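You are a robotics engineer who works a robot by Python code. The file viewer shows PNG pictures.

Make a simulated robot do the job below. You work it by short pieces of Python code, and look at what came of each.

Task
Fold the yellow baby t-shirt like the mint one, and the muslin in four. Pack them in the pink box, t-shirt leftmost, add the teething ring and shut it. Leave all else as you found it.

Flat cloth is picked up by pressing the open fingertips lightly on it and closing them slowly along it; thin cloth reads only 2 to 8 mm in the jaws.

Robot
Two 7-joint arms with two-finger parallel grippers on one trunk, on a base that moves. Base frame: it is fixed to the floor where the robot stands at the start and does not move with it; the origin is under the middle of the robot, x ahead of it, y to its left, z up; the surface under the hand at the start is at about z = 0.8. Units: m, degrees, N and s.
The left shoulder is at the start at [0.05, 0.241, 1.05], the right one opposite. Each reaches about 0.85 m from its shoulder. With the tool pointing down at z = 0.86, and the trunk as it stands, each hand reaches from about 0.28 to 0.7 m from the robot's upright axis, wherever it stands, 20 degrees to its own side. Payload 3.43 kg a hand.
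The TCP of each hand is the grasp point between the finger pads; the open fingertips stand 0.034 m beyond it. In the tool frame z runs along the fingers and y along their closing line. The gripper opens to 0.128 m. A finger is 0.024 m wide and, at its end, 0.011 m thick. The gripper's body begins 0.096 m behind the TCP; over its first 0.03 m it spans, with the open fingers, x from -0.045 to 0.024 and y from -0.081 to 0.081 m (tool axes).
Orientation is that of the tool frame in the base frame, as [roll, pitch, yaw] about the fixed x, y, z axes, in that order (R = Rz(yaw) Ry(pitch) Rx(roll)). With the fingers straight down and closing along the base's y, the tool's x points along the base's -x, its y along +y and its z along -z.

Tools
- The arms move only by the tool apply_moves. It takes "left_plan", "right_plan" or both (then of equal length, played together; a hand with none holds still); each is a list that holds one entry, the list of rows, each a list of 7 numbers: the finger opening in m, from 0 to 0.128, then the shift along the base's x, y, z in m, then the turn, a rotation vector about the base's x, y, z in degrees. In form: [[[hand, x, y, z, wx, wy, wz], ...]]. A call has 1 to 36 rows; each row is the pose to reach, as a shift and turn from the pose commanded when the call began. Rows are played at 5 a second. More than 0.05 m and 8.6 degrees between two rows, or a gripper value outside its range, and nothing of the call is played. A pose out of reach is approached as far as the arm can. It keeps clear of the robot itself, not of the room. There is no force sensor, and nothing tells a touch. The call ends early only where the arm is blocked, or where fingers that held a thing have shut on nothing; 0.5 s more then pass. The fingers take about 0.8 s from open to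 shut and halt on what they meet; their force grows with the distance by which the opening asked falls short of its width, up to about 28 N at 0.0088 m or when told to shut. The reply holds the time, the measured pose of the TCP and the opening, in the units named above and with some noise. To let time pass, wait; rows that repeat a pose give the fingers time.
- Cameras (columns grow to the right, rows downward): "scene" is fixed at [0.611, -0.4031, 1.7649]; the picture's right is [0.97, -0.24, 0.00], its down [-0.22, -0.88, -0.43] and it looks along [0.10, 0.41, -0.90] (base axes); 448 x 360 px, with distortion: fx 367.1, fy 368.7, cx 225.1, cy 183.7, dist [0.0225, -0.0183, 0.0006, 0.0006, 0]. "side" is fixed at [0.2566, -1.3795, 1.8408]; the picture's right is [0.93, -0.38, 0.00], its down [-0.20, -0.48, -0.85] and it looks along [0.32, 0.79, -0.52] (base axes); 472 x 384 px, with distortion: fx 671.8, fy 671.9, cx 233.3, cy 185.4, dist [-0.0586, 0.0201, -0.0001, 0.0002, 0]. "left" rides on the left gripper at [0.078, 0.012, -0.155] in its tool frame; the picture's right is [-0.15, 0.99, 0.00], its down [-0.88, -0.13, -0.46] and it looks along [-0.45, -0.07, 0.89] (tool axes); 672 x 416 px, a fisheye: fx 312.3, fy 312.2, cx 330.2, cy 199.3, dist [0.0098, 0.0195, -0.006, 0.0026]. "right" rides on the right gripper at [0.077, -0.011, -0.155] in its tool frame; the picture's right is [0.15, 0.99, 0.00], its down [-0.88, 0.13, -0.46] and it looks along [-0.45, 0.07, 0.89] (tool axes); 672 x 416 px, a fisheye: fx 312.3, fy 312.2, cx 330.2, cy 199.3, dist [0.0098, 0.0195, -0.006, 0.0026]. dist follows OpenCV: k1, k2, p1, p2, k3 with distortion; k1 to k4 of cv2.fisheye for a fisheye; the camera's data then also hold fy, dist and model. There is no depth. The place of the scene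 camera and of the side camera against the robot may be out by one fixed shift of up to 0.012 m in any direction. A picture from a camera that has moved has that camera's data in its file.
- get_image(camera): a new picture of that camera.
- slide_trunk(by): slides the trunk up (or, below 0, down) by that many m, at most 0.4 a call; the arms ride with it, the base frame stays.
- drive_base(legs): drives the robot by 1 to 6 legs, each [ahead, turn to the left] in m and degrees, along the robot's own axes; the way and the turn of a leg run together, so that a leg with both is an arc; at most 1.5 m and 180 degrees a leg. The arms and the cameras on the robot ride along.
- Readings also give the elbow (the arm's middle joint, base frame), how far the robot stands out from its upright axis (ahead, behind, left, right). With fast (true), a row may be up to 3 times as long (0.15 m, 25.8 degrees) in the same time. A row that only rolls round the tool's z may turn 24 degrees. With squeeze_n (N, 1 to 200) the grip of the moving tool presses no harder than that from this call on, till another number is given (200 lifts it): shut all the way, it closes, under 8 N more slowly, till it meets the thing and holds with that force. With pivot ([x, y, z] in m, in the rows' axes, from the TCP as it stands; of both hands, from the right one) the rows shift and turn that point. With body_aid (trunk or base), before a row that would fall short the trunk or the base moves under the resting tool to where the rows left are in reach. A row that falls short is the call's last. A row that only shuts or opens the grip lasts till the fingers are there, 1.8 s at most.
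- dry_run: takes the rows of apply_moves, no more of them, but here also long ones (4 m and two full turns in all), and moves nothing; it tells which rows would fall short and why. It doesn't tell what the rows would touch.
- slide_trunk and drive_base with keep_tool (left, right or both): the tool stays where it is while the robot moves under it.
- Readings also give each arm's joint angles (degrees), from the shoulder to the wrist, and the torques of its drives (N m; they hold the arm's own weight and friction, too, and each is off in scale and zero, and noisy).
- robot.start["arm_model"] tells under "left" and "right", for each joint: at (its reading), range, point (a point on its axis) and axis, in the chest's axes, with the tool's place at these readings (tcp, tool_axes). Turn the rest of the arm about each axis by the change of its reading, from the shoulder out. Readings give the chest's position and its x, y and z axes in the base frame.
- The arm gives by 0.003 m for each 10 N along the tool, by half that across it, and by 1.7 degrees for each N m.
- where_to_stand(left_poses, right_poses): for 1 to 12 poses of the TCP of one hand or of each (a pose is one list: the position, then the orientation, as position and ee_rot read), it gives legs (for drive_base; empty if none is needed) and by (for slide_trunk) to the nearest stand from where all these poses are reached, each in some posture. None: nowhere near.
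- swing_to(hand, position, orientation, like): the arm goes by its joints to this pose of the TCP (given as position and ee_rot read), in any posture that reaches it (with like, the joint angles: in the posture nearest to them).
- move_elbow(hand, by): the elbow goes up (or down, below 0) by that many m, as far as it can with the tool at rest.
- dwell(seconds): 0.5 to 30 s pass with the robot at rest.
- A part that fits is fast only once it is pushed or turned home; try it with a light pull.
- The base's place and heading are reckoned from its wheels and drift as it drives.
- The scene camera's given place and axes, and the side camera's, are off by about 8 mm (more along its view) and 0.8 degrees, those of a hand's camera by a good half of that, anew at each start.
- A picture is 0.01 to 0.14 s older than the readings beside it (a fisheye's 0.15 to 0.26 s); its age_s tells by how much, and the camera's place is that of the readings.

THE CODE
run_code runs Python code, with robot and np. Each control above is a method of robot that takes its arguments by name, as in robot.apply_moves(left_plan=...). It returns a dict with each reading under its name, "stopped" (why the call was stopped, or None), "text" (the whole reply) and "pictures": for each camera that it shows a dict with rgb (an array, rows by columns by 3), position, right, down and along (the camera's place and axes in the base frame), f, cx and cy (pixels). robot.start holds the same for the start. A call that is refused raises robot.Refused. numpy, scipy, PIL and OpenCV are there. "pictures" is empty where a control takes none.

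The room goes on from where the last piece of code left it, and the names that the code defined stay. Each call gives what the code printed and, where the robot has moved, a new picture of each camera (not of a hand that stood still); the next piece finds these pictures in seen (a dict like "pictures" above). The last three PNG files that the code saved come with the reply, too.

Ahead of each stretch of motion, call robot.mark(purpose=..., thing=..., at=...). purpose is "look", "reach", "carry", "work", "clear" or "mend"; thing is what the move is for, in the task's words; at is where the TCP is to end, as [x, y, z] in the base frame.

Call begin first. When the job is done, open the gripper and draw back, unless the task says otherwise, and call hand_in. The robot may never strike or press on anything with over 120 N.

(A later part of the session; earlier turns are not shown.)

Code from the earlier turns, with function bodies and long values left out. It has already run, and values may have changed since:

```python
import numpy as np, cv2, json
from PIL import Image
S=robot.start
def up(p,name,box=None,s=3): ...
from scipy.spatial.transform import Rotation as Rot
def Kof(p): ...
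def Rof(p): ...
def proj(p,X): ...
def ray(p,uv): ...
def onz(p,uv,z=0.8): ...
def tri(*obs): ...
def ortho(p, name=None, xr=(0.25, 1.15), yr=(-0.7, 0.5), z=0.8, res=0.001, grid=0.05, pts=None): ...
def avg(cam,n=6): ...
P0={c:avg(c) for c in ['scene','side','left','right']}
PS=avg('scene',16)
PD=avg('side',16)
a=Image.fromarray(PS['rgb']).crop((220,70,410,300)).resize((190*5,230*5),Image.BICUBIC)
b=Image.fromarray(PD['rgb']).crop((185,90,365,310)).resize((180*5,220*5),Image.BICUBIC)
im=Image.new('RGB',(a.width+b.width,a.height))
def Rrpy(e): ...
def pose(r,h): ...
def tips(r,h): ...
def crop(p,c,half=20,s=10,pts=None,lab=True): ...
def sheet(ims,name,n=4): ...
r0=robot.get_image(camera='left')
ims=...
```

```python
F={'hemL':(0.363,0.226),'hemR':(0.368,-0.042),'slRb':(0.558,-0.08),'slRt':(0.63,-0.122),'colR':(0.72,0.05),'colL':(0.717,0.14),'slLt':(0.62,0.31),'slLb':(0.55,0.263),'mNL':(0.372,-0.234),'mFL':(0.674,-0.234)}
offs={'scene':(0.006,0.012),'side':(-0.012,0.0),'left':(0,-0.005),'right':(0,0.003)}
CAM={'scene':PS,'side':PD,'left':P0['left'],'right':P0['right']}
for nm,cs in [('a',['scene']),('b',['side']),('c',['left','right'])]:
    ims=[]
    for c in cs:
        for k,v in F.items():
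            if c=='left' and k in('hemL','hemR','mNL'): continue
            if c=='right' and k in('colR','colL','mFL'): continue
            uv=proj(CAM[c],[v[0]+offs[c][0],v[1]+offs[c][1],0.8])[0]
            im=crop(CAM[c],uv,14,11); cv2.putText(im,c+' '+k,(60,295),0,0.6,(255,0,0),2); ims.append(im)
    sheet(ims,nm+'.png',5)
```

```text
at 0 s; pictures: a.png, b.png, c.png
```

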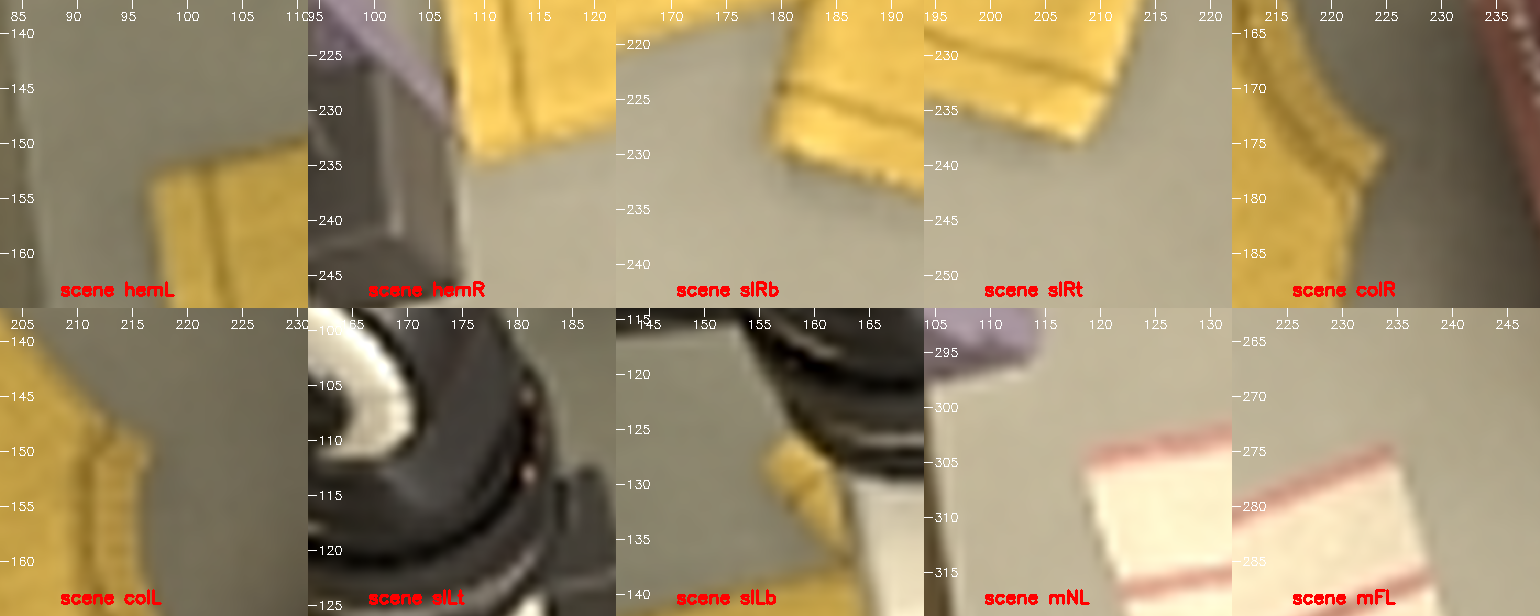

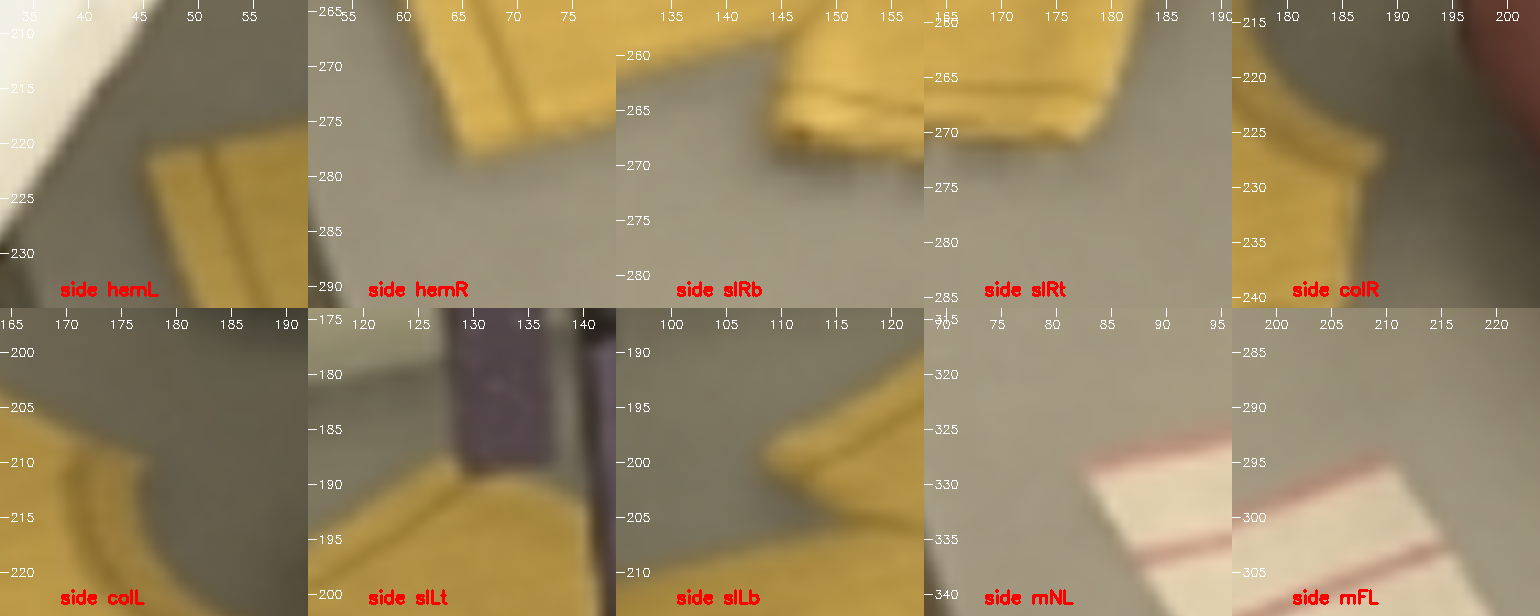

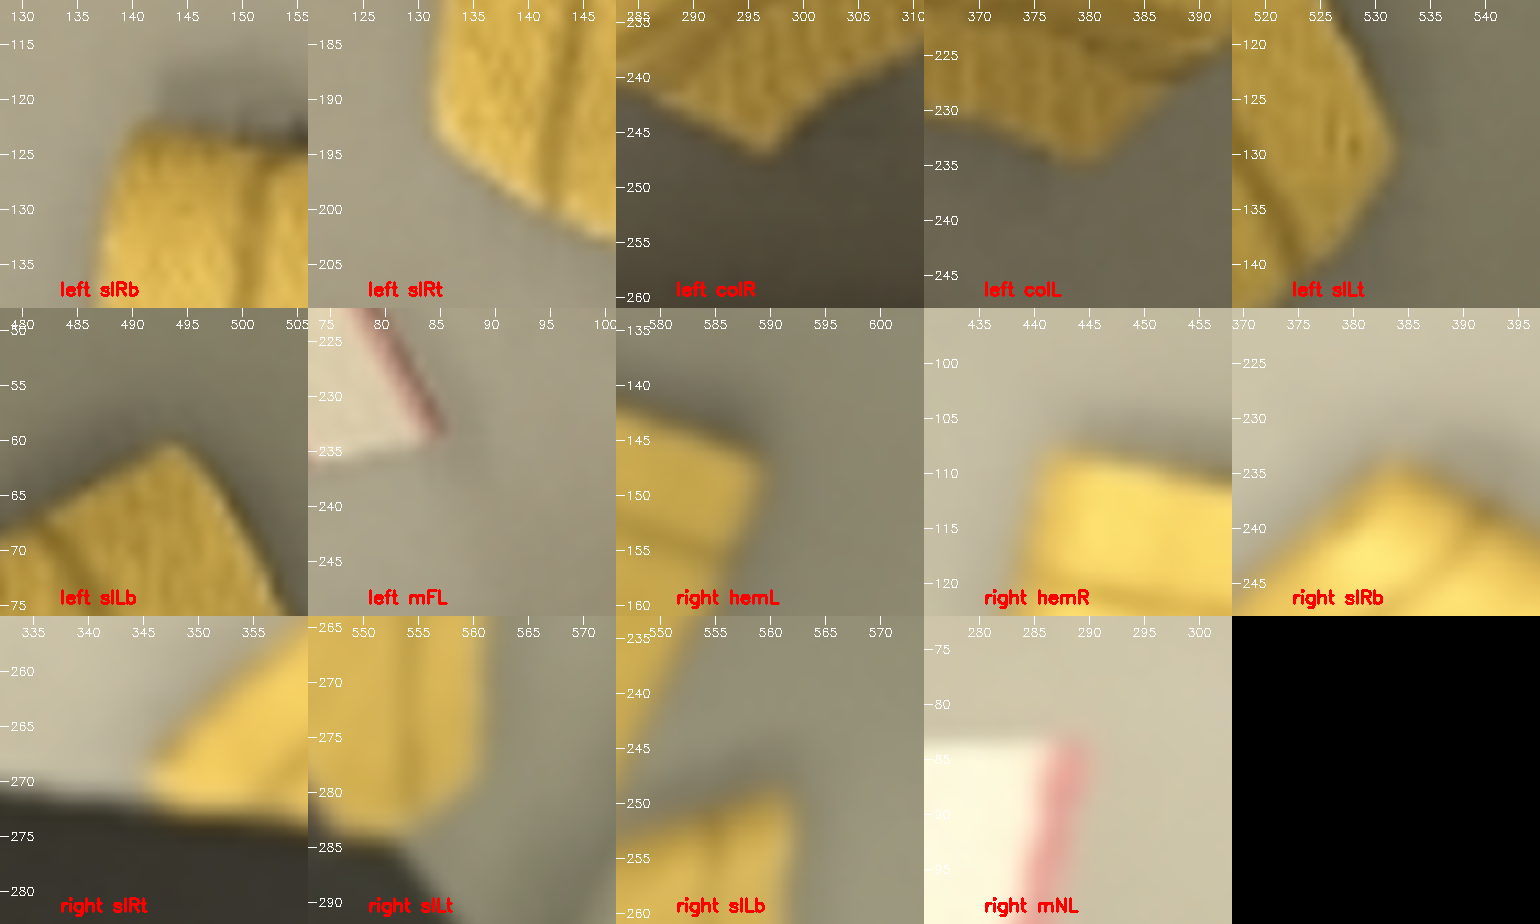

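```python
from scipy.optimize import least_squares
sc=lambda X,Y:(220+(X+.5)/5-.5,70+(Y+.5)/5-.5)
sd=lambda X,Y:(185+(X-950+.5)/5-.5,90+(Y+.5)/5-.5)
OBS={'hemL':{'scene':(96.4,153.2),'side':(45.2,221.3),'right':(589.8,146.6)},
'hemR':{'scene':(108.8,235.2),'side':(64.8,278.4),'right':(441,107.6)},
'slRb':{'scene':(178.7,229),'side':(143.6,268),'left':(140,121.8),'right':(383.6,233)},
'slRt':{'scene':(208.6,238.2),'side':(177.6,271),'left':(131,193.5),'right':(344.6,270)},
'colR':{'scene':(225,175.5),'side':(189,226.8),'left':(296.6,247.3)},
'colL':{'scene':(217,149),'side':(177.8,209.6),'left':(380,235.6)},
'slLt':{'left':(532.2,130),'right':(560.8,280)},
'slLb':{'scene':(155,128),'side':(108,199.3),'left':(493.8,59.8),'right':(562,248.6)},
'mNL':{'scene':(118.4,304.2),'side':(82.4,328.2),'right':(290.4,83.2)},
'mFL':{'scene':(234.2,274.4),'side':(210,294),'left':(85.7,233.8)},
'bFLt':{'scene':sc(70,417),'side':sd(1008,545)},
'bFRt':{'scene':sc(283,1055),'side':sd(1297,932)},
'bFRb':{'scene':sc(274,1086),'side':sd(1297,1047)},
'bBLt':{'scene':sc(418,328),'side':sd(1355,466)},
'bBRt':{'scene':sc(692,945),'side':sd(1705,825)},
'lidFL':{'scene':sc(510,108),'side':sd(1375,147)},
'lidFR':{'scene':sc(843,778),'side':sd(1720,440)},
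'flapL':{'scene':sc(462,58),'side':sd(1332,141)},
'flapR':{'scene':sc(884,932),'side':sd(1783,548)},
'notch':{'scene':sc(163,708),'side':sd(1141,738)},
'ring':{'scene':(1256.5/3.5-.5,1189.5/3.5-.5),'side':(1158.5/3.3-.5,1073.5/3.3-.5)},
'tabFL':{'scene':(1003.5/3.5-.5,257.5/3.5-.5),'side':(800.5/3.3-.5,513.5/3.3-.5)},
'flower':{'scene':(205+327.5/9-.5,70+327.5/9-.5),'side':(160+348.5/9-.5,145+288.5/9-.5)},
}
TL=tips(S,'left');TR=tips(S,'right')
KN=[('left',TL[0],(231.5,198.5)),('left',TL[2],(223,168.2)),('left',TL[4],(417.7,173)),('left',TL[6],(417,140.3)),
('right',TR[0],(239.8,171)),('right',TR[2],(240.8,138.7)),('right',TR[4],(425.3,197.5)),('right',TR[6],(433.7,168)),
('scene',TL[1],(188.5,178.8)),('scene',TL[3],(180.3,181)),('scene',TR[1],(114.8,295.3)),
('side',TL[1],(152,213.3)),('side',TL[3],(142.8,215.5)),('side',TL[6],(128.6,189.6)),('side',TR[1],(92.3,262)),('side',TR[3],(80.7,264.7)),('side',TR[6],(68.3,229))]
def corr(p,d):
    q=dict(p); R=Rof(p); q['position']=np.array(p['position'])+R.T@d[:3]
    R2=Rot.from_rotvec(d[3:]).as_matrix()@R; q['right'],q['down'],q['along']=R2; return q
names=list(OBS); cams=['scene','side','left','right']
flat={'hemL':0.003,'hemR':0.003,'colR':0.003,'colL':0.003,'mNL':0.001,'mFL':0.001,'bFRb':0,'tabFL':0}
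X0=np.array([tri(*[(CAM[c],uv) for c,uv in OBS[n].items()])[0] for n in names])
def res(v):
    D=v[:24].reshape(4,6); zt=v[24]; X=v[25:].reshape(-1,3); C={c:corr(CAM[c],D[i]) for i,c in enumerate(cams)}; r=[]
    for i,n in enumerate(names):
        for c,uv in OBS[n].items(): r+=list((proj(C[c],X[i])[0]-uv)/0.6)
        if n in flat: r.append((X[i,2]-zt-flat[n])/0.001)
    for c,x,uv in KN: r+=list((proj(C[c],x)[0]-uv)/(0.8 if c in('left','right') else 0.6))
    for i in range(4):
        r+=list(D[i,:3]/(0.009 if i<2 else 0.003)); r+=list(D[i,3:]/np.radians(0.6 if i<2 else 0.35))
    return np.array(r)
sol=least_squares(res,np.r_[np.zeros(24),0.8,X0.ravel()],x_scale=0.01)
v=sol.x; DC={c:v[:24].reshape(4,6)[i] for i,c in enumerate(cams)}
cov=np.linalg.inv(sol.jac.T@sol.jac)
print('rms',np.sqrt(np.mean(sol.fun**2)),'zt',v[24],np.sqrt(cov[24,24]))
for c in cams: print(c,(DC[c][:3]*1000).round(1),np.degrees(DC[c][3:]).round(2))
PT={n:v[25:].reshape(-1,3)[i] for i,n in enumerate(names)}
for n in names: print(n,PT[n].round(4))
ZT=v[24]
def cal(p,c): return corr(p,DC[c])
```

```text
rms 0.5508283627364328 zt 0.7977965259146581 0.0011575663389384468
scene [  6.2  10.8 -12.6] [ 0.09  0.15 -0.45]
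side [ 8.8  4.9 -1.7] [-0.26 -0.26 -0.15]
left [6.1 1.8 2.2] [ 0.46 -0.26  0.19]
right [-2.7  4.7  2.3] [-0.02  0.1   0.34]
hemL [0.366  0.222  0.8012]
hemR [ 0.3723 -0.0472  0.8009]
slRb [ 0.5612 -0.0789  0.8002]
slRt [ 0.6352 -0.1232  0.801 ]
colR [0.7267 0.0515 0.8003]
colL [0.7246 0.1425 0.8008]
slLt [0.6229 0.3089 0.8057]
slLb [0.5527 0.2631 0.8041]
mNL [ 0.3753 -0.2331  0.7985]
mFL [ 0.6793 -0.2336  0.799 ]
bFLt [0.7603 0.0832 0.8625]
bFRt [ 0.7691 -0.286   0.8657]
bFRb [ 0.7703 -0.2889  0.798 ]
bBLt [0.9725 0.0921 0.8593]
bBRt [ 0.9832 -0.2842  0.8635]
lidFL [0.9766 0.0859 1.0611]
lidFR [ 0.9833 -0.2669  1.0689]
flapL [0.9729 0.133  1.0447]
flapR [ 0.9843 -0.3246  1.0445]
notch [ 0.7663 -0.0949  0.8495]
ring [ 0.9291 -0.4572  0.8053]
tabFL [1.0218 0.375  0.7977]
flower [0.8336 0.2712 0.8141]
at 0 s; pictures: none, as the robot has not moved
```

```python
a=ortho(cal(PS,'scene'),None,xr=(0.72,0.98),yr=(0.15,0.4),z=0.812,res=0.0004,grid=0.02)
b=ortho(cal(PD,'side'),None,xr=(0.72,0.98),yr=(0.15,0.4),z=0.812,res=0.0004,grid=0.02)
sheet([a,b],'a.png')
a=ortho(cal(P0['right'],'right'),None,xr=(0.3,0.75),yr=(-0.62,-0.18),z=ZT,res=0.0007)
b=ortho(cal(PD,'side'),None,xr=(0.3,0.75),yr=(-0.62,-0.18),z=ZT,res=0.0007)
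sheet([a,b],'b.png')
a=ortho(cal(P0['right'],'right'),None,xr=(-0.2,0.6),yr=(-0.5,0.5),z=0.05,res=0.0015)
b=ortho(cal(PS,'scene'),None,xr=(-0.2,0.6),yr=(-0.5,0.5),z=0.05,res=0.0015)
sheet([a,b],'c.png')
print(robot.dry_run(left_plan=[[[0.128,0,0.1,-0.05,0,0,0]]]))
print(robot.where_to_stand(left_poses=[[0.68,-0.24,0.83,180,0,180]],right_poses=[[0.68,-0.53,0.83,180,0,180]]))
```

```text
{'stopped': None, 'text': 'every row is in reach', 'every row is in reach': '', 'pictures': {}}
{'stopped': None, 'text': 'legs: [[0.0, -63.4], [0.3354, 0.0], [0.0, 63.4]]\nby: 0.0', 'legs': [[0.0, -63.4], [0.3354, 0.0], [0.0, 63.4]], 'by': 0.0, 'pictures': {}}
at 0 s; pictures: scene, side, a.png, b.png, c.png
```

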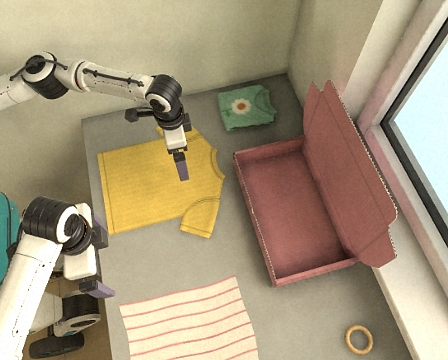

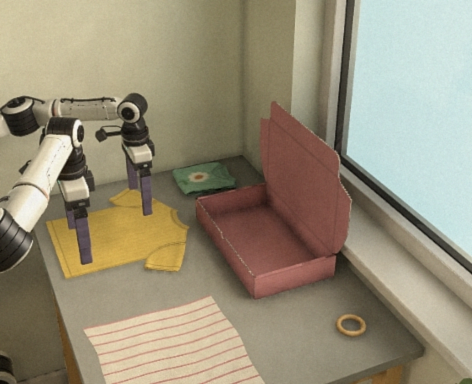

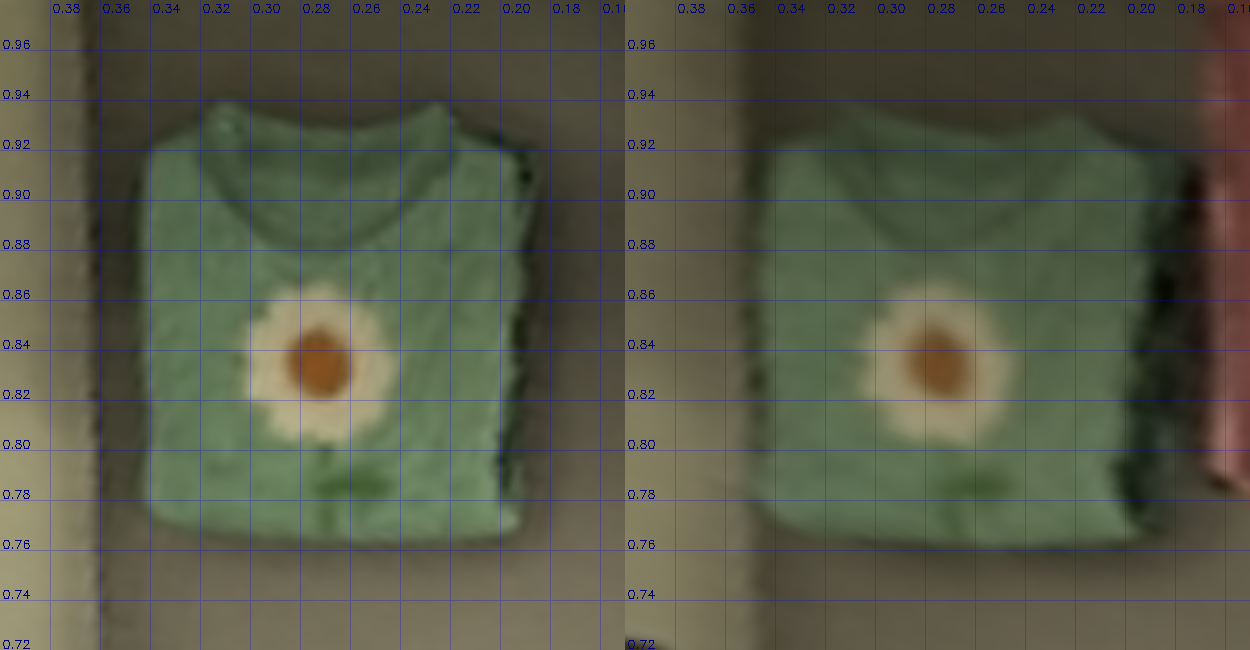

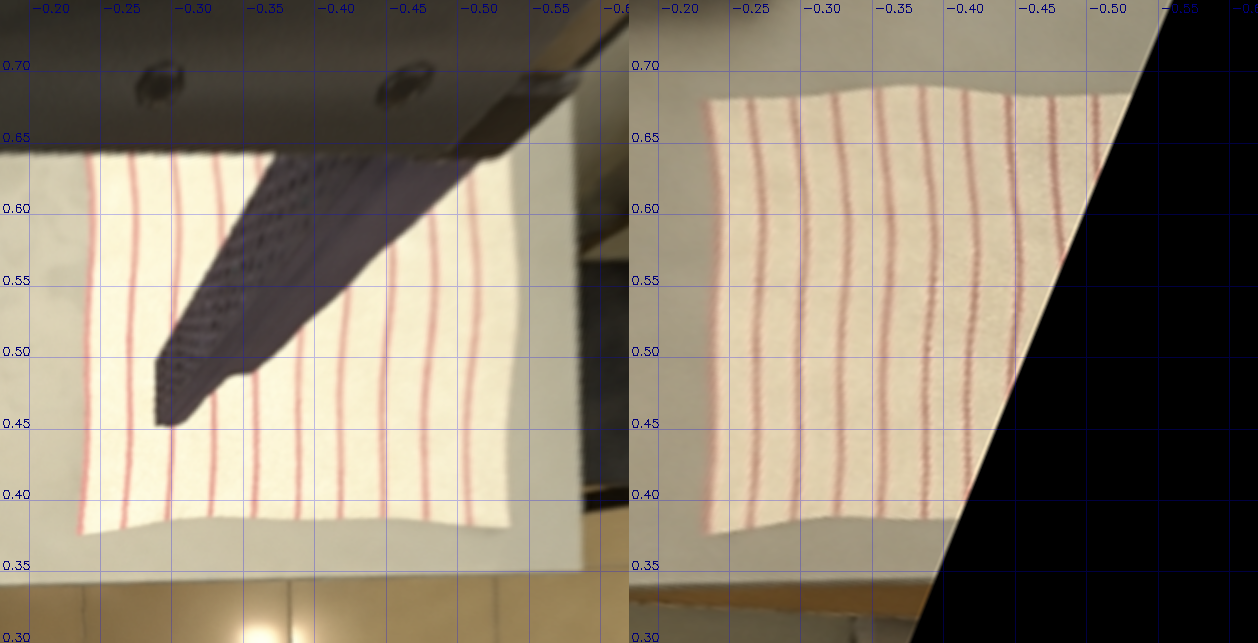

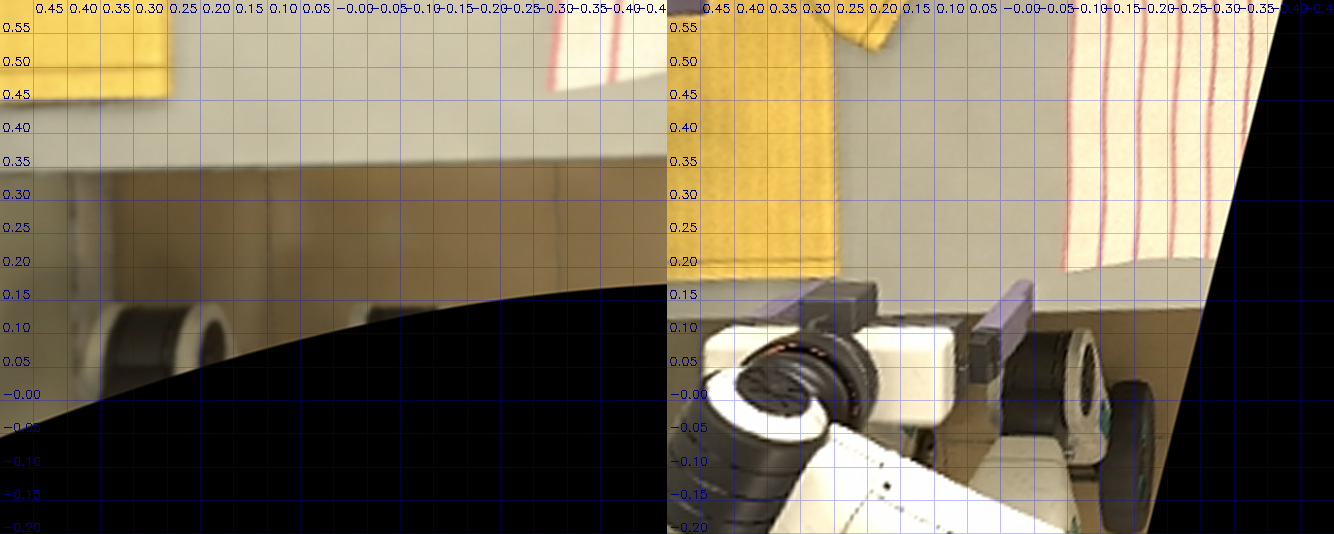

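```python
AM=S['arm_model']
def fk(h,q):
    m=AM[h]; R=np.eye(3); t=np.zeros(3); pts=[];axs=[]
    for i in range(7):
        a=np.array(m['axis'][i]); a=a/np.linalg.norm(a); p=np.array(m['point'][i])
        pts.append(R@p+t); axs.append(R@a)
        Ri=Rot.from_rotvec(a*np.radians(q[i]-m['at'][i])).as_matrix()
        t=R@(p-Ri@p)+t; R=R@Ri
    return R@np.array(m['tcp'])+t, R@np.array(m['tool_axes']).T, np.array(pts), np.array(axs)
for h in ['left','right']:
    p,R,pts,_=fk(h,AM[h]['at']); print(h,np.linalg.norm(pts[3]-pts[1]),np.linalg.norm(pts[5]-pts[3]),np.linalg.norm(p-pts[5]))
    q=list(AM[h]['at']); q[3]=2; p,R,pts,_=fk(h,q); print('max',np.linalg.norm(pts[5]-pts[1]))
for x in [0.7,0.75,0.8,0.85,0.9,0.95,1.0]:
    r=robot.where_to_stand(left_poses=[[x,0.1,0.84,180,0,180]],right_poses=[[x,-0.3,0.84,180,0,180]]); print(x,r['text'].replace('\n',' '))
```

```text
left 0.3106594598591841 0.30070086464790885 0.2360015677914026
max 0.6106533846149103
right 0.31064973845152355 0.3007175751431898 0.23600061440597989
max 0.610663222900501
0.7 legs: [[0.0, -26.6], [0.1677, 0.0], [0.0, 26.6]] by: 0.0
0.75 legs: [[0.0, -26.6], [0.1677, 0.0], [0.0, 26.6]] by: 0.0
0.8 legs: None by: None
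0.85 legs: None by: None
0.9 legs: None by: None
0.95 legs: None by: None
1.0 legs: None by: None
at 0 s; pictures: scene, side
```

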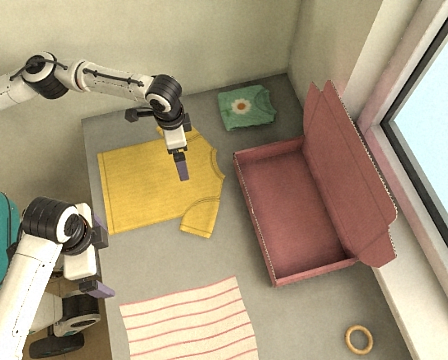

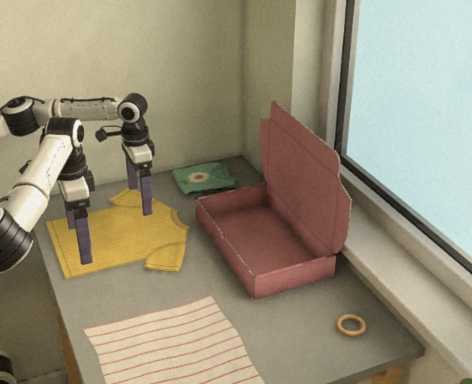

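```python
def rotm(a,th):
    K=np.array([[0,-a[2],a[1]],[a[2],0,-a[0]],[-a[1],a[0],0]]); return np.eye(3)+np.sin(th)*K+(1-np.cos(th))*K@K
_A={h:[np.array(a)/np.linalg.norm(a) for a in AM[h]['axis']] for h in AM}; _P={h:np.array(AM[h]['point']) for h in AM}
_T={h:Rot.from_matrix(np.array(AM[h]['tool_axes']).T).as_matrix() for h in AM}
def fk(h,q):
    m=AM[h]; R=np.eye(3); t=np.zeros(3); pts=[];axs=[]
    for i in range(7):
        a=_A[h][i]; p=_P[h][i]; pts.append(R@p+t); axs.append(R@a)
        Ri=rotm(a,np.radians(q[i]-m['at'][i])); t=R@(p-Ri@p)+t; R=R@Ri
    return R@np.array(m['tcp'])+t, R@_T[h], np.array(pts), np.array(axs)
def jac(p,pts,axs): return np.vstack([np.cross(axs,p-pts).T,axs.T])
def ik(h,q,pt,Rt,it=30):
    q=np.array(q,float)
    for k in range(it):
        p,R,pts,axs=fk(h,q); e=np.r_[pt-p,Rot.from_matrix(Rt@R.T).as_rotvec()]
        if np.abs(e).max()<1e-5: break
        J=jac(p,pts,axs); dq=J.T@np.linalg.solve(J@J.T+1e-5*np.eye(6),e)
        dq*=min(1,0.3/np.abs(dq).max()); q+=np.degrees(dq)
    return q,np.abs(e).max()
RG=np.array(AM['left']['range'])
for h in ['left','right']:
    q0=np.array(AM[h]['at']); p0,R0,_,_=fk(h,q0)
    for sg in (-1,1):
        q=q0.copy(); npv=None
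        for k in range(8):
            p,R,pts,axs=fk(h,q); n=np.linalg.svd(jac(p,pts,axs))[2][-1]
            if npv is None: n*=np.sign(n[0])*sg
            elif n@npv<0: n=-n
            npv=n; print(h,sg,q.round(0),pts[3].round(3),round(float((((q-RG.mean(1))/(RG[:,1]-RG[:,0]))**2).sum()),3))
            q,_=ik(h,q+n*14,p0,R0)
```

```text
left -1 [102.   6. -93.  41.  99. -98.  35.] [0.354 0.253 0.063] 0.589
left -1 [  99.    6.  -84.   41.   90. -101.   35.] [0.357 0.253 0.048] 0.561
left -1 [  95.    5.  -74.   41.   81. -105.   35.] [0.359 0.25  0.034] 0.539
left -1 [  92.    4.  -65.   41.   72. -108.   34.] [0.36  0.245 0.02 ] 0.524
left -1 [  89.    2.  -56.   41.   62. -111.   33.] [0.361 0.237 0.007] 0.514
left -1 [  87.    0.  -47.   41.   53. -114.   31.] [ 0.36   0.228 -0.004] 0.509
left -1 [  85.   -2.  -38.   41.   43. -116.   28.] [ 0.359  0.218 -0.014] 0.509
left -1 [  83.   -5.  -30.   41.   33. -118.   26.] [ 0.358  0.206 -0.021] 0.513
left 1 [102.   6. -93.  41.  99. -98.  35.] [0.354 0.253 0.063] 0.589
left 1 [ 105.    5. -103.   41.  108.  -94.   34.] [0.351 0.251 0.077] 0.623
left 1 [ 108.    4. -112.   41.  117.  -91.   33.] [0.347 0.246 0.091] 0.664
left 1 [ 111.    3. -122.   41.  127.  -88.   31.] [0.343 0.24  0.104] 0.712
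left 1 [ 114.    1. -131.   41.  136.  -86.   29.] [0.338 0.231 0.115] 0.766
left 1 [ 116.   -2. -140.   41.  145.  -84.   26.] [0.334 0.22  0.124] 0.827
left 1 [ 118.   -4. -149.   41.  155.  -82.   23.] [0.329 0.208 0.132] 0.894
left 1 [ 120.   -7. -158.   41.  164.  -81.   20.] [0.325 0.195 0.137] 0.967
right -1 [ 129.   40. -102.  102.  -58.   98. -119.] [ 0.246 -0.426  0.154] 0.617
right -1 [ 122.   41.  -92.  102.  -62.  103. -116.] [ 0.261 -0.429  0.129] 0.592
right -1 [ 114.   41.  -83.  102.  -66.  108. -113.] [ 0.275 -0.428  0.104] 0.576
right -1 [ 107.   39.  -73.  102.  -70.  113. -111.] [ 0.289 -0.423  0.079] 0.568
right -1 [ 100.   37.  -64.  102.  -74.  119. -109.] [ 0.302 -0.415  0.053] 0.571
right -1 [  93.   34.  -55.  102.  -78.  125. -107.] [ 0.315 -0.401  0.027] 0.584
right -1 [  87.   30.  -46.  102.  -82.  132. -105.] [ 0.326 -0.383  0.001] 0.611
right -1 [  82.   25.  -38.  102.  -87.  139. -104.] [ 0.336 -0.36  -0.023] 0.651
right 1 [ 129.   40. -102.  102.  -58.   98. -119.] [ 0.246 -0.426  0.154] 0.617
right 1 [ 136.   39. -111.  102.  -54.   93. -122.] [ 0.231 -0.42   0.178] 0.647
right 1 [ 143.   36. -120.  102.  -49.   88. -126.] [ 0.215 -0.409  0.202] 0.684
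right 1 [ 149.   32. -129.  102.  -44.   83. -130.] [ 0.199 -0.394  0.225] 0.727
right 1 [ 155.   28. -137.  102.  -38.   79. -135.] [ 0.184 -0.375  0.247] 0.775
right 1 [ 159.   23. -145.  102.  -31.   75. -141.] [ 0.168 -0.351  0.265] 0.827
right 1 [ 163.   17. -151.  102.  -24.   72. -147.] [ 0.155 -0.324  0.28 ] 0.885
right 1 [ 166.   11. -158.  102.  -17.   70. -154.] [ 0.143 -0.294  0.292] 0.947
at 0 s; pictures: none, as the robot has not moved
```

```python
def show(r):
    print('t',r.get('time'),'stopped',r['stopped'],'base',r.get('robot x, y, heading'),'chest',r.get('chest position'),'out',r.get('stands out'))
    for h in ['left','right']:
        print(' ',h,r[h+'_position'],r[h+'_ee_rot'],'w',r[h+'_gripper_width'],'q',r[h+'_joint angles'],'elb',r[h+'_elbow'],'tq',r[h+'_joint torques'])
robot.mark(purpose='reach',thing='yellow baby t-shirt',at=[0.385,0.205,0.832])
r=robot.slide_trunk(by=0.17,keep_tool='both'); show(r); print(r['text']); LAST=r
```

```text
t 3.1 stopped None base [-0.0019, -0.0013, -0.0] chest [0.0001, 0.0, 1.2181] out [0.66, 0.28, 0.33, 0.51]
  left [0.6076, 0.0986, 0.9196] [179.8, -0.1, 179.9] w 0.128 q [86.8, 7.4, -98.2, 44.7, 93.8, -81.8, 37.1] elb [0.359, 0.262, 1.198] tq [18.69, 0.1, 4.06, -0.64, 0.16, -0.12, 0.03]
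  right [0.404, -0.1757, 1.0173] [-179.9, -0.1, 179.9] w 0.128 q [114.0, 43.1, -111.9, 114.9, -76.0, 78.6, -112.9] elb [0.271, -0.439, 1.309] tq [10.68, -0.73, 6.43, -2.3, -0.07, 0.17, 0.1]
time: 3.1
left_position: [0.6076, 0.0986, 0.9196]
left_ee_rot: [179.8, -0.1, 179.9]
left_gripper_width: 0.128
left_joint angles: [86.8, 7.4, -98.2, 44.7, 93.8, -81.8, 37.1]
left_joint torques: [18.69, 0.1, 4.06, -0.64, 0.16, -0.12, 0.03]
left_elbow: [0.359, 0.262, 1.198]
right_position: [0.404, -0.1757, 1.0173]
right_ee_rot: [-179.9, -0.1, 179.9]
right_gripper_width: 0.128
right_joint angles: [114.0, 43.1, -111.9, 114.9, -76.0, 78.6, -112.9]
right_joint torques: [10.68, -0.73, 6.43, -2.3, -0.07, 0.17, 0.1]
right_elbow: [0.271, -0.439, 1.309]
trunk travel left (down, up): [-0.392, 0.01]
robot x, y, heading: [-0.0019, -0.0013, -0.0]
stands out: [0.66, 0.28, 0.33, 0.51]
chest position: [0.0001, 0.0, 1.2181]
chest axes: [[1.0, 0.0, -0.0001], [0.0, 1.0, 0.0], [0.0001, 0.0, 1.0]]
at 3 s; pictures: scene, side
```

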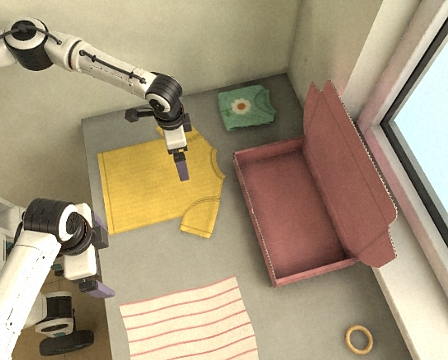

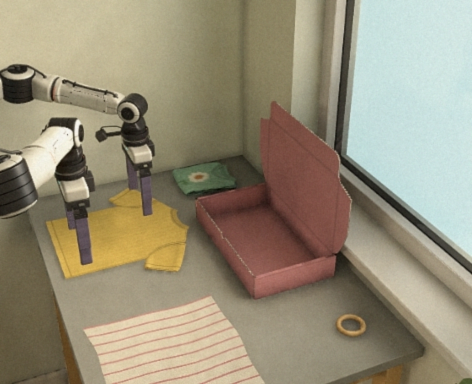

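```python
for h in ['left','right']:
    q=np.array(AM[h]['at']); p0,R0,_,_=fk(h,q)
    for k in range(1,21): q,_=ik(h,q,p0-[0,0,0.1684*k/20],R0)
    print(h,q.round(1),LAST[h+'_joint angles'],fk(h,q)[2][3]+[0,0,1.218])
up(avg('scene'),'a.png',box=(0,0,230,360),s=4)
```

```text
left [ 86.8   7.4 -98.2  44.7  93.8 -81.9  37.1] [86.8, 7.4, -98.2, 44.7, 93.8, -81.8, 37.1] [0.35931865 0.26153744 1.19756488]
right [ 114.3   43.  -112.2  114.8  -75.8   78.4 -113. ] [114.0, 43.1, -111.9, 114.9, -76.0, 78.6, -112.9] [ 0.27114575 -0.43910056  1.30961779]
at 3 s; pictures: a.png
```

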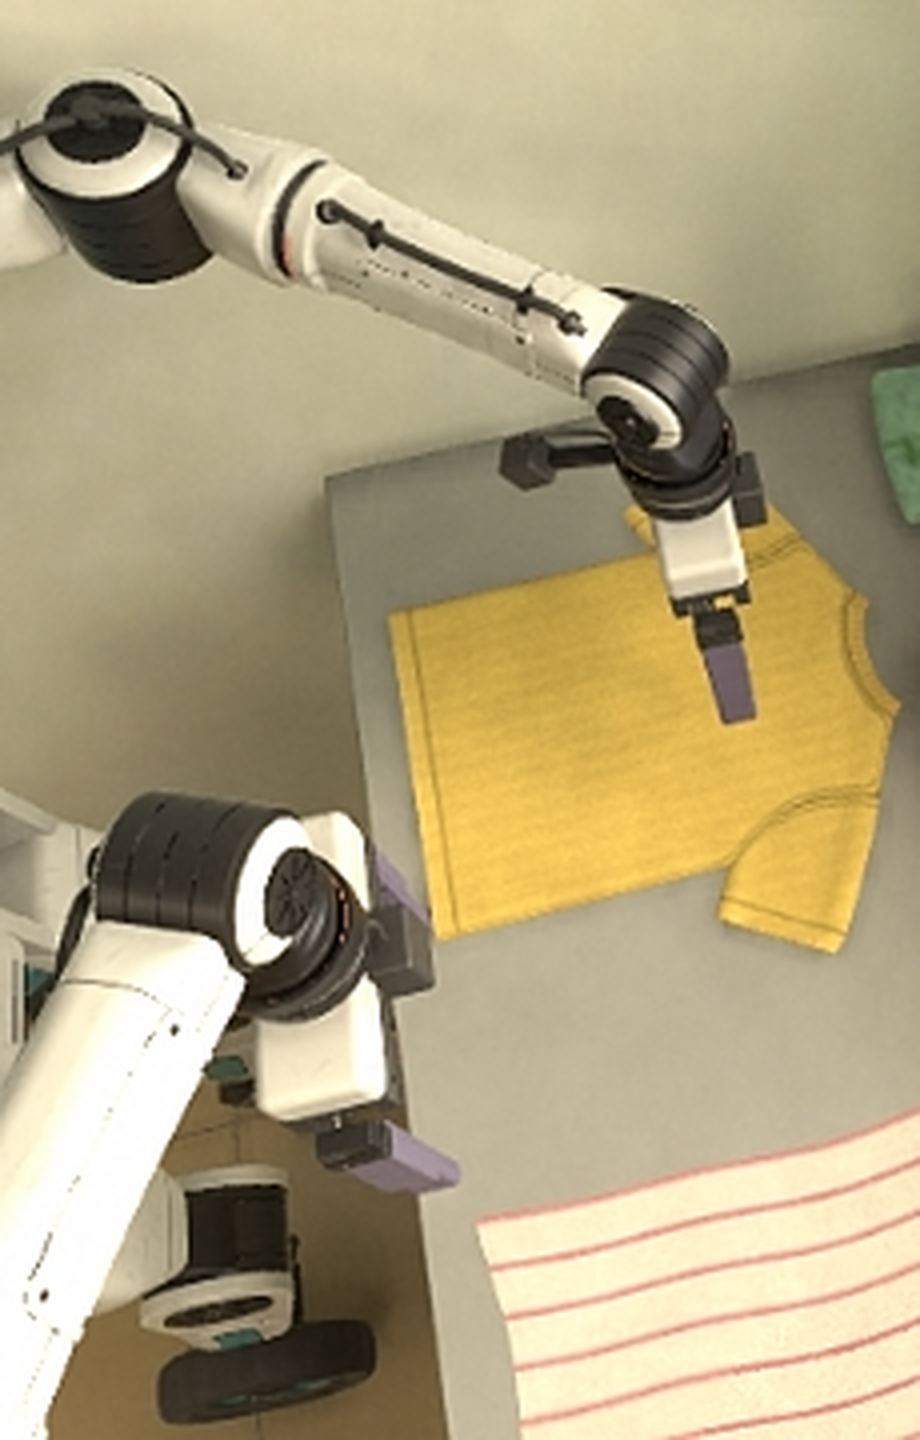

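```python
from scipy.spatial.transform import Slerp
R0=np.diag([-1.,1,-1])
def Rz(a): return rotm(np.array([0,0,1.]),np.radians(a))
def Ry(a): return rotm(np.array([0,1.,0]),np.radians(a))
def Rx(a): return rotm(np.array([1.,0,0]),np.radians(a))
def ori(yaw=0,fwd=0,left=0):
    # fingers down, turned by yaw, then leaned so that they point fwd (+x) and left (+y)
    v=np.array([left,-fwd,0.]); return Rot.from_rotvec(np.radians(v)).as_matrix()@Rz(yaw)@R0
def rpy(R): return Rot.from_matrix(R).as_euler('xyz',degrees=True)
def tcp_of(tip,R): return np.array(tip,float)-0.034*R[:,2]
def stand_of(r): 
    c=np.array(r['chest position']); return c,np.array(r['chest axes']).T
def mkstand(x,y,th,z=1.218): return np.array([x,y,z]),Rz(th)
def wfk(h,q,st):
    p,R,pts,_=fk(h,q); return st[0]+st[1]@p,st[1]@R,st[0]+pts@st[1].T
def wik(h,q,p,R,st,it=30): return ik(h,q,st[1].T@(p-st[0]),st[1].T@R,it)
def handpts(p,R,w=0.04):
    L=[[sx*0.012,sy*(w/2+0.011),0.034] for sx in(-1,1) for sy in(-1,1)]
    L+=[[sx*0.012,sy*(w/2+0.018),-0.09] for sx in(-1,1) for sy in(-1,1)]
    L+=[[sx*0.024,sy*0.081,z] for sx in(-1,1) for sy in(-1,1) for z in(-0.096,-0.14)]
    L+=[[-0.045,sy*0.03,z] for sy in(-1,1) for z in(-0.1,-0.15)]
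    L+=[[0.078+a,b,-0.155+c] for a in(0.022,) for b in(-0.033,0.033) for c in(-0.02,0.02)]
    return p+np.array(L)@R.T
def spheres(h,q,st):
    p,R,pts=wfk(h,q,st); S_=[]
    for t in np.linspace(0,1,6): S_.append((*(pts[1]*(1-t)+pts[3]*t),0.058))
    for t in np.linspace(0.2,1,6): S_.append((*(pts[3]*(1-t)+pts[5]*t),0.046))
    for l,rr in [((0,0,-0.18),0.042),((0,0,-0.12),0.045),((0,0.055,-0.118),0.035),((0,-0.055,-0.118),0.035),((0.078,0,-0.16),0.03),((0,0,-0.06),0.03),((0,0,-0.01),0.025),((0,0,0.022),0.02)]:
        S_.append((*(p+R@np.array(l)),rr))
    return np.array(S_)
def wally(x): return 0.358+0.0245*(x-0.33)
def clear(qs,st):
    out={}; sp={h:spheres(h,qs[h],st) for h in qs}
    for h in qs:
        p,R,pts=wfk(h,qs[h],st); hp=handpts(p,R); s=sp[h][1:13]
        out['wall_'+h[0]]=min((wally(s[:,0])-s[:,1]-s[:,3]).min(),(wally(hp[:,0])-hp[:,1]).min())
        out['tab_'+h[0]]=min(hp[4:,2].min()-ZT,(s[:,2]-s[:,3]-ZT).min())
        loc=(sp[h][4:,:3]-st[0])@st[1]; d=np.linalg.norm(np.maximum(np.abs(loc[:,:2])-[0.06,0.09],0),axis=1)-0.06-sp[h][4:,3]
        out['body_'+h[0]]=d.min()
        out['lim_'+h[0]]=np.minimum(qs[h]-RG[:,0],RG[:,1]-qs[h]).min()/1000
    if len(qs)==2:
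        a,b=sp['left'],sp['right']; out['arms']=(np.linalg.norm(a[:,None,:3]-b[None,:,:3],axis=2)-a[:,None,3]-b[None,:,3]).min()
    return out
def family(h,q,p,R,st,n=40,step=8):
    q,e=wik(h,q,p,R,st,100); out=[]
    for sg in(-1,1):
        qq=q.copy(); npv=None; L=[]
        for k in range(n):
            pp,RR,pts,axs=fk(h,qq); nn=np.linalg.svd(jac(pp,pts,axs))[2][-1]
            if npv is None: nn=nn*np.sign(nn[2])*sg
            elif nn@npv<0: nn=-nn
            npv=nn; qq,_=wik(h,qq+nn*step,p,R,st); L.append(qq)
        out=L[::-1]+[q] if sg<0 else out+L
    return [x for x in out if (x>RG[:,0]).all() and (x<RG[:,1]).all()],e
def track(h,q,poses,st,sub=3):
    p0,R0_,_=wfk(h,q,st); Q=[];E=[]
    for p,R in poses:
        rv=Rot.from_matrix(R@R0_.T).as_rotvec(); n=max(sub,int(np.linalg.norm(p-p0)/0.012),int(np.linalg.norm(rv)/0.05))
        for k in range(1,n+1): q,e=wik(h,q,p0+(p-p0)*k/n,Rot.from_rotvec(rv*k/n).as_matrix()@R0_,st,8)
        Q.append(q);E.append(e); p0,R0_=p,R
    return np.array(Q),np.array(E)
stA=mkstand(0.10,0,30)
RL=ori(1.5,fwd=22); pL=tcp_of([0.382,0.205,ZT],RL)
fam,e=family('left',[0,10,0,110,0,-90,0],pL,RL,stA)
for q in fam[::2]: print(q.round(0),wfk('left',q,stA)[2][3].round(3),{k:round(float(v),3) for k,v in clear({'left':q},stA).items()})
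RR=ori(33); pR=tcp_of([0.599,0.269,ZT],RR)
qR0=np.array(LAST['right_joint angles'])
Q,E=track('right',qR0,[(pR+[0,-0.02,0.08],RR),(pR,RR)],stA); print(Q.round(0),E,wfk('right',Q[-1],stA)[2][3],clear({'right':Q[-1],'left':fam[len(fam)//2]},stA))
```

```text
[ 108.   -0. -146.  127.   35.  -44.  126.] [0.289 0.372 1.298] {'wall_l': -0.073, 'tab_l': 0.11, 'body_l': 0.071, 'lim_l': 0.001}
[ 103.    7. -141.  127.   38.  -49.  116.] [0.275 0.407 1.271] {'wall_l': -0.109, 'tab_l': 0.11, 'body_l': 0.071, 'lim_l': 0.006}
[  96.   14. -135.  127.   39.  -55.  106.] [0.257 0.437 1.237] {'wall_l': -0.139, 'tab_l': 0.11, 'body_l': 0.071, 'lim_l': 0.012}
[  89.   20. -127.  127.   39.  -61.   98.] [0.235 0.46  1.2  ] {'wall_l': -0.162, 'tab_l': 0.11, 'body_l': 0.071, 'lim_l': 0.017}
[  81.   25. -119.  127.   38.  -67.   90.] [0.211 0.474 1.162] {'wall_l': -0.177, 'tab_l': 0.11, 'body_l': 0.071, 'lim_l': 0.017}
[  72.   28. -111.  127.   37.  -72.   82.] [0.187 0.48  1.124] {'wall_l': -0.184, 'tab_l': 0.11, 'body_l': 0.071, 'lim_l': 0.017}
[  63.   31. -102.  127.   35.  -77.   75.] [0.163 0.479 1.088] {'wall_l': -0.183, 'tab_l': 0.11, 'body_l': 0.071, 'lim_l': 0.017}
[ 53.  32. -92. 127.  32. -82.  68.] [0.139 0.47  1.054] {'wall_l': -0.175, 'tab_l': 0.11, 'body_l': 0.071, 'lim_l': 0.017}
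[ 44.  31. -83. 127.  29. -86.  60.] [0.117 0.456 1.022] {'wall_l': -0.161, 'tab_l': 0.11, 'body_l': 0.071, 'lim_l': 0.017}
[ 35.  30. -74. 127.  25. -90.  53.] [0.095 0.435 0.992] {'wall_l': -0.14, 'tab_l': 0.11, 'body_l': 0.071, 'lim_l': 0.017}
[ 26.  27. -65. 127.  21. -93.  45.] [0.074 0.407 0.965] {'wall_l': -0.113, 'tab_l': 0.11, 'body_l': 0.071, 'lim_l': 0.017}
[ 17.  23. -57. 127.  16. -96.  37.] [0.055 0.374 0.942] {'wall_l': -0.08, 'tab_l': 0.087, 'body_l': 0.071, 'lim_l': 0.017}
[ 10.  17. -50. 127.  11. -98.  28.] [0.039 0.334 0.924] {'wall_l': -0.041, 'tab_l': 0.069, 'body_l': 0.063, 'lim_l': 0.017}
[   3.   11.  -43.  127.    5. -100.   18.] [0.026 0.29  0.912] {'wall_l': 0.003, 'tab_l': 0.057, 'body_l': 0.041, 'lim_l': 0.015}
[  -3.    4.  -37.  127.   -1. -100.    9.] [0.018 0.242 0.907] {'wall_l': 0.05, 'tab_l': 0.052, 'body_l': 0.015, 'lim_l': 0.015}
[ -8.  -4. -32. 127.  -8. -99.  -1.] [0.014 0.193 0.91 ] {'wall_l': 0.067, 'tab_l': 0.054, 'body_l': -0.017, 'lim_l': 0.016}
[-13. -12. -27. 126. -14. -97. -11.] [0.016 0.143 0.921] {'wall_l': 0.072, 'tab_l': 0.065, 'body_l': -0.048, 'lim_l': 0.011}
[-18. -21. -23. 126. -20. -94. -21.] [0.023 0.096 0.94 ] {'wall_l': 0.072, 'tab_l': 0.084, 'body_l': -0.087, 'lim_l': 0.002}
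[[  93.    5. -111.   58.  -76.   74. -132.]
 [  82.   -4. -113.   43.  -78.   69. -138.]] [1.17905315e-06 1.98764604e-06] [5.08935870e-01 9.20902875e-04 1.16987829e+00] {'wall_r': np.float64(0.014000736151559556), 'tab_r': np.float64(0.1240000625540909), 'body_r': np.float64(0.14522742416306644), 'lim_r': np.float64(0.019469848708342223), 'wall_l': np.float64(-0.151312776576767), 'tab_l': np.float64(0.1101063432195909), 'body_l': np.float64(0.07107556010753138), 'lim_l': np.float64(0.017486085051136215), 'arms': np.float64(0.14152099998466097)}
at 3 s; pictures: none, as the robot has not moved
```

```python
def quick(h,tip,R,x,y,th,zc=1.218):
    sg=1 if h=='left' else -1; Rb=Rz(th); c=np.array([x,y,zc]); Sh=c+Rb@[0.05,sg*0.2412,0]; W=np.array(tip)-0.27*R[:,2]
    d=np.linalg.norm(W-Sh); a,b=0.3107,0.3007
    if d>0.603 or d<0.215: return -9,None
    u=(W-Sh)/d; t=(a*a-b*b+d*d)/(2*d); rr=np.sqrt(a*a-t*t)
    dn=np.array([0,0,-1.])+u*u[2]; dn/=np.linalg.norm(dn); o=np.cross(u,dn)*sg
    ph=np.radians(np.arange(-30,135,5)); E=Sh+u*t+rr*(np.cos(ph)[:,None]*dn+np.sin(ph)[:,None]*o)
    ua=(E-Sh)@Rb/a; q2=np.degrees(np.arcsin(sg*ua[:,1])); q6=np.degrees(np.arccos((W-E)@R[:,2]/b))
    m=[(q2+23)/10,(115-q6)/10,(wally(E[:,0])-E[:,1]-0.058)/0.03]
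    bd=[]
    for s in (0,0.33,0.66,1):
        loc=(E*(1-s)+W*s-c)@Rb; bd.append(np.linalg.norm(np.maximum(np.abs(loc[:,:2])-[0.06,0.09],0),axis=1)-0.06-0.05)
    m.append(np.min(bd,0)/0.03); m=np.min(m,0); i=m.argmax(); return min(m[i],(0.611-d)/0.015),np.degrees(ph[i])
KP={'hemL_v':('left',[0.39,0.215,ZT],ori()),'hemL_p':('left',[0.385,0.205,ZT],ori(fwd=20)),'hemR_v':('left',[0.39,-0.04,ZT],ori()),'slL_v':('right',[0.612,0.278,ZT],ori()),'slL_t':('right',[0.612,0.278,ZT],ori(fwd=10,left=7)),
'slR':('right',[0.62,-0.09,ZT],ori()),'n_l':('left',[0.39,0.145,ZT],ori(fwd=5)),'n_r':('right',[0.39,0.03,ZT],ori())}
out=[]
for x in np.arange(0,0.141,0.02):
  for y in np.arange(-0.2,0.01,0.025):
    for th in range(10,61,5):
        m={k:quick(*v,x,y,th)[0] for k,v in KP.items()}
        out.append((x,y,th,m))
for keys in [('hemL_v','hemR_v','slL_v','slR'),('hemL_v','hemR_v','slL_t','slR','n_l','n_r'),('hemL_p','hemR_v','slL_t','slR')]:
    print(keys)
    for x,y,th,m in sorted(out,key=lambda o:-min(o[3][k] for k in keys))[:6]: print('  ',round(x,2),round(y,3),th,{k:round(float(v),1) for k,v in m.items()})
```

```text
('hemL_v', 'hemR_v', 'slL_v', 'slR')
   0.14 -0.125 50 {'hemL_v': 1.1, 'hemL_p': 2.4, 'hemR_v': 0.7, 'slL_v': 0.9, 'slL_t': 3.2, 'slR': 7.1, 'n_l': 1.4, 'n_r': 3.6}
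   0.14 -0.1 45 {'hemL_v': 0.7, 'hemL_p': 2.1, 'hemR_v': 0.7, 'slL_v': 0.9, 'slL_t': 2.9, 'slR': 7.1, 'n_l': 0.9, 'n_r': 3.3}
   0.14 -0.15 55 {'hemL_v': 1.7, 'hemL_p': 2.7, 'hemR_v': 0.6, 'slL_v': 0.8, 'slL_t': 3.5, 'slR': 7.1, 'n_l': 1.9, 'n_r': 4.0}
   0.14 -0.175 60 {'hemL_v': 2.3, 'hemL_p': 3.2, 'hemR_v': 0.5, 'slL_v': 0.7, 'slL_t': 3.7, 'slR': 7.1, 'n_l': 2.5, 'n_r': 4.5}
   0.14 -0.1 50 {'hemL_v': 0.9, 'hemL_p': 2.2, 'hemR_v': 0.4, 'slL_v': 2.3, 'slL_t': 3.7, 'slR': 7.2, 'n_l': 1.3, 'n_r': 3.0}
   0.14 -0.075 45 {'hemL_v': 0.4, 'hemL_p': 2.0, 'hemR_v': 0.4, 'slL_v': 2.3, 'slL_t': 3.4, 'slR': 7.1, 'n_l': 0.8, 'n_r': 2.7}
('hemL_v', 'hemR_v', 'slL_t', 'slR', 'n_l', 'n_r')
   0.14 -0.15 45 {'hemL_v': 1.2, 'hemL_p': 2.5, 'hemR_v': 1.5, 'slL_v': -9.0, 'slL_t': 1.1, 'slR': 6.9, 'n_l': 1.5, 'n_r': 4.0}
   0.14 -0.15 50 {'hemL_v': 1.3, 'hemL_p': 2.6, 'hemR_v': 1.1, 'slL_v': -9.0, 'slL_t': 2.4, 'slR': 7.1, 'n_l': 1.6, 'n_r': 4.3}
   0.14 -0.175 55 {'hemL_v': 2.0, 'hemL_p': 3.0, 'hemR_v': 1.0, 'slL_v': -9.0, 'slL_t': 2.3, 'slR': 7.1, 'n_l': 2.2, 'n_r': 4.7}
   0.14 -0.175 50 {'hemL_v': 1.6, 'hemL_p': 2.9, 'hemR_v': 1.4, 'slL_v': -9.0, 'slL_t': 0.9, 'slR': 7.1, 'n_l': 1.9, 'n_r': 4.3}
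   0.14 -0.125 45 {'hemL_v': 0.9, 'hemL_p': 2.3, 'hemR_v': 1.1, 'slL_v': -9.0, 'slL_t': 2.2, 'slR': 7.1, 'n_l': 1.2, 'n_r': 3.9}
   0.12 -0.125 45 {'hemL_v': 1.0, 'hemL_p': 2.3, 'hemR_v': 0.9, 'slL_v': -9.0, 'slL_t': 2.0, 'slR': 7.0, 'n_l': 1.3, 'n_r': 4.4}
('hemL_p', 'hemR_v', 'slL_t', 'slR')
   0.14 -0.125 40 {'hemL_v': 0.7, 'hemL_p': 2.2, 'hemR_v': 1.5, 'slL_v': -9.0, 'slL_t': 1.2, 'slR': 6.6, 'n_l': 1.1, 'n_r': 3.9}
   0.14 -0.1 40 {'hemL_v': 0.5, 'hemL_p': 2.1, 'hemR_v': 1.1, 'slL_v': -9.0, 'slL_t': 2.0, 'slR': 7.0, 'n_l': 0.8, 'n_r': 3.5}
   0.14 -0.125 45 {'hemL_v': 0.9, 'hemL_p': 2.3, 'hemR_v': 1.1, 'slL_v': -9.0, 'slL_t': 2.2, 'slR': 7.1, 'n_l': 1.2, 'n_r': 3.9}
   0.14 -0.075 35 {'hemL_v': 0.2, 'hemL_p': 1.8, 'hemR_v': 1.1, 'slL_v': -9.0, 'slL_t': 1.7, 'slR': 6.7, 'n_l': 0.5, 'n_r': 3.2}
   0.14 -0.15 45 {'hemL_v': 1.2, 'hemL_p': 2.5, 'hemR_v': 1.5, 'slL_v': -9.0, 'slL_t': 1.1, 'slR': 6.9, 'n_l': 1.5, 'n_r': 4.0}
   0.14 -0.05 30 {'hemL_v': -0.1, 'hemL_p': 1.7, 'hemR_v': 1.1, 'slL_v': -9.0, 'slL_t': 1.4, 'slR': 6.6, 'n_l': 0.3, 'n_r': 2.9}
at 3 s; pictures: none, as the robot has not moved
```

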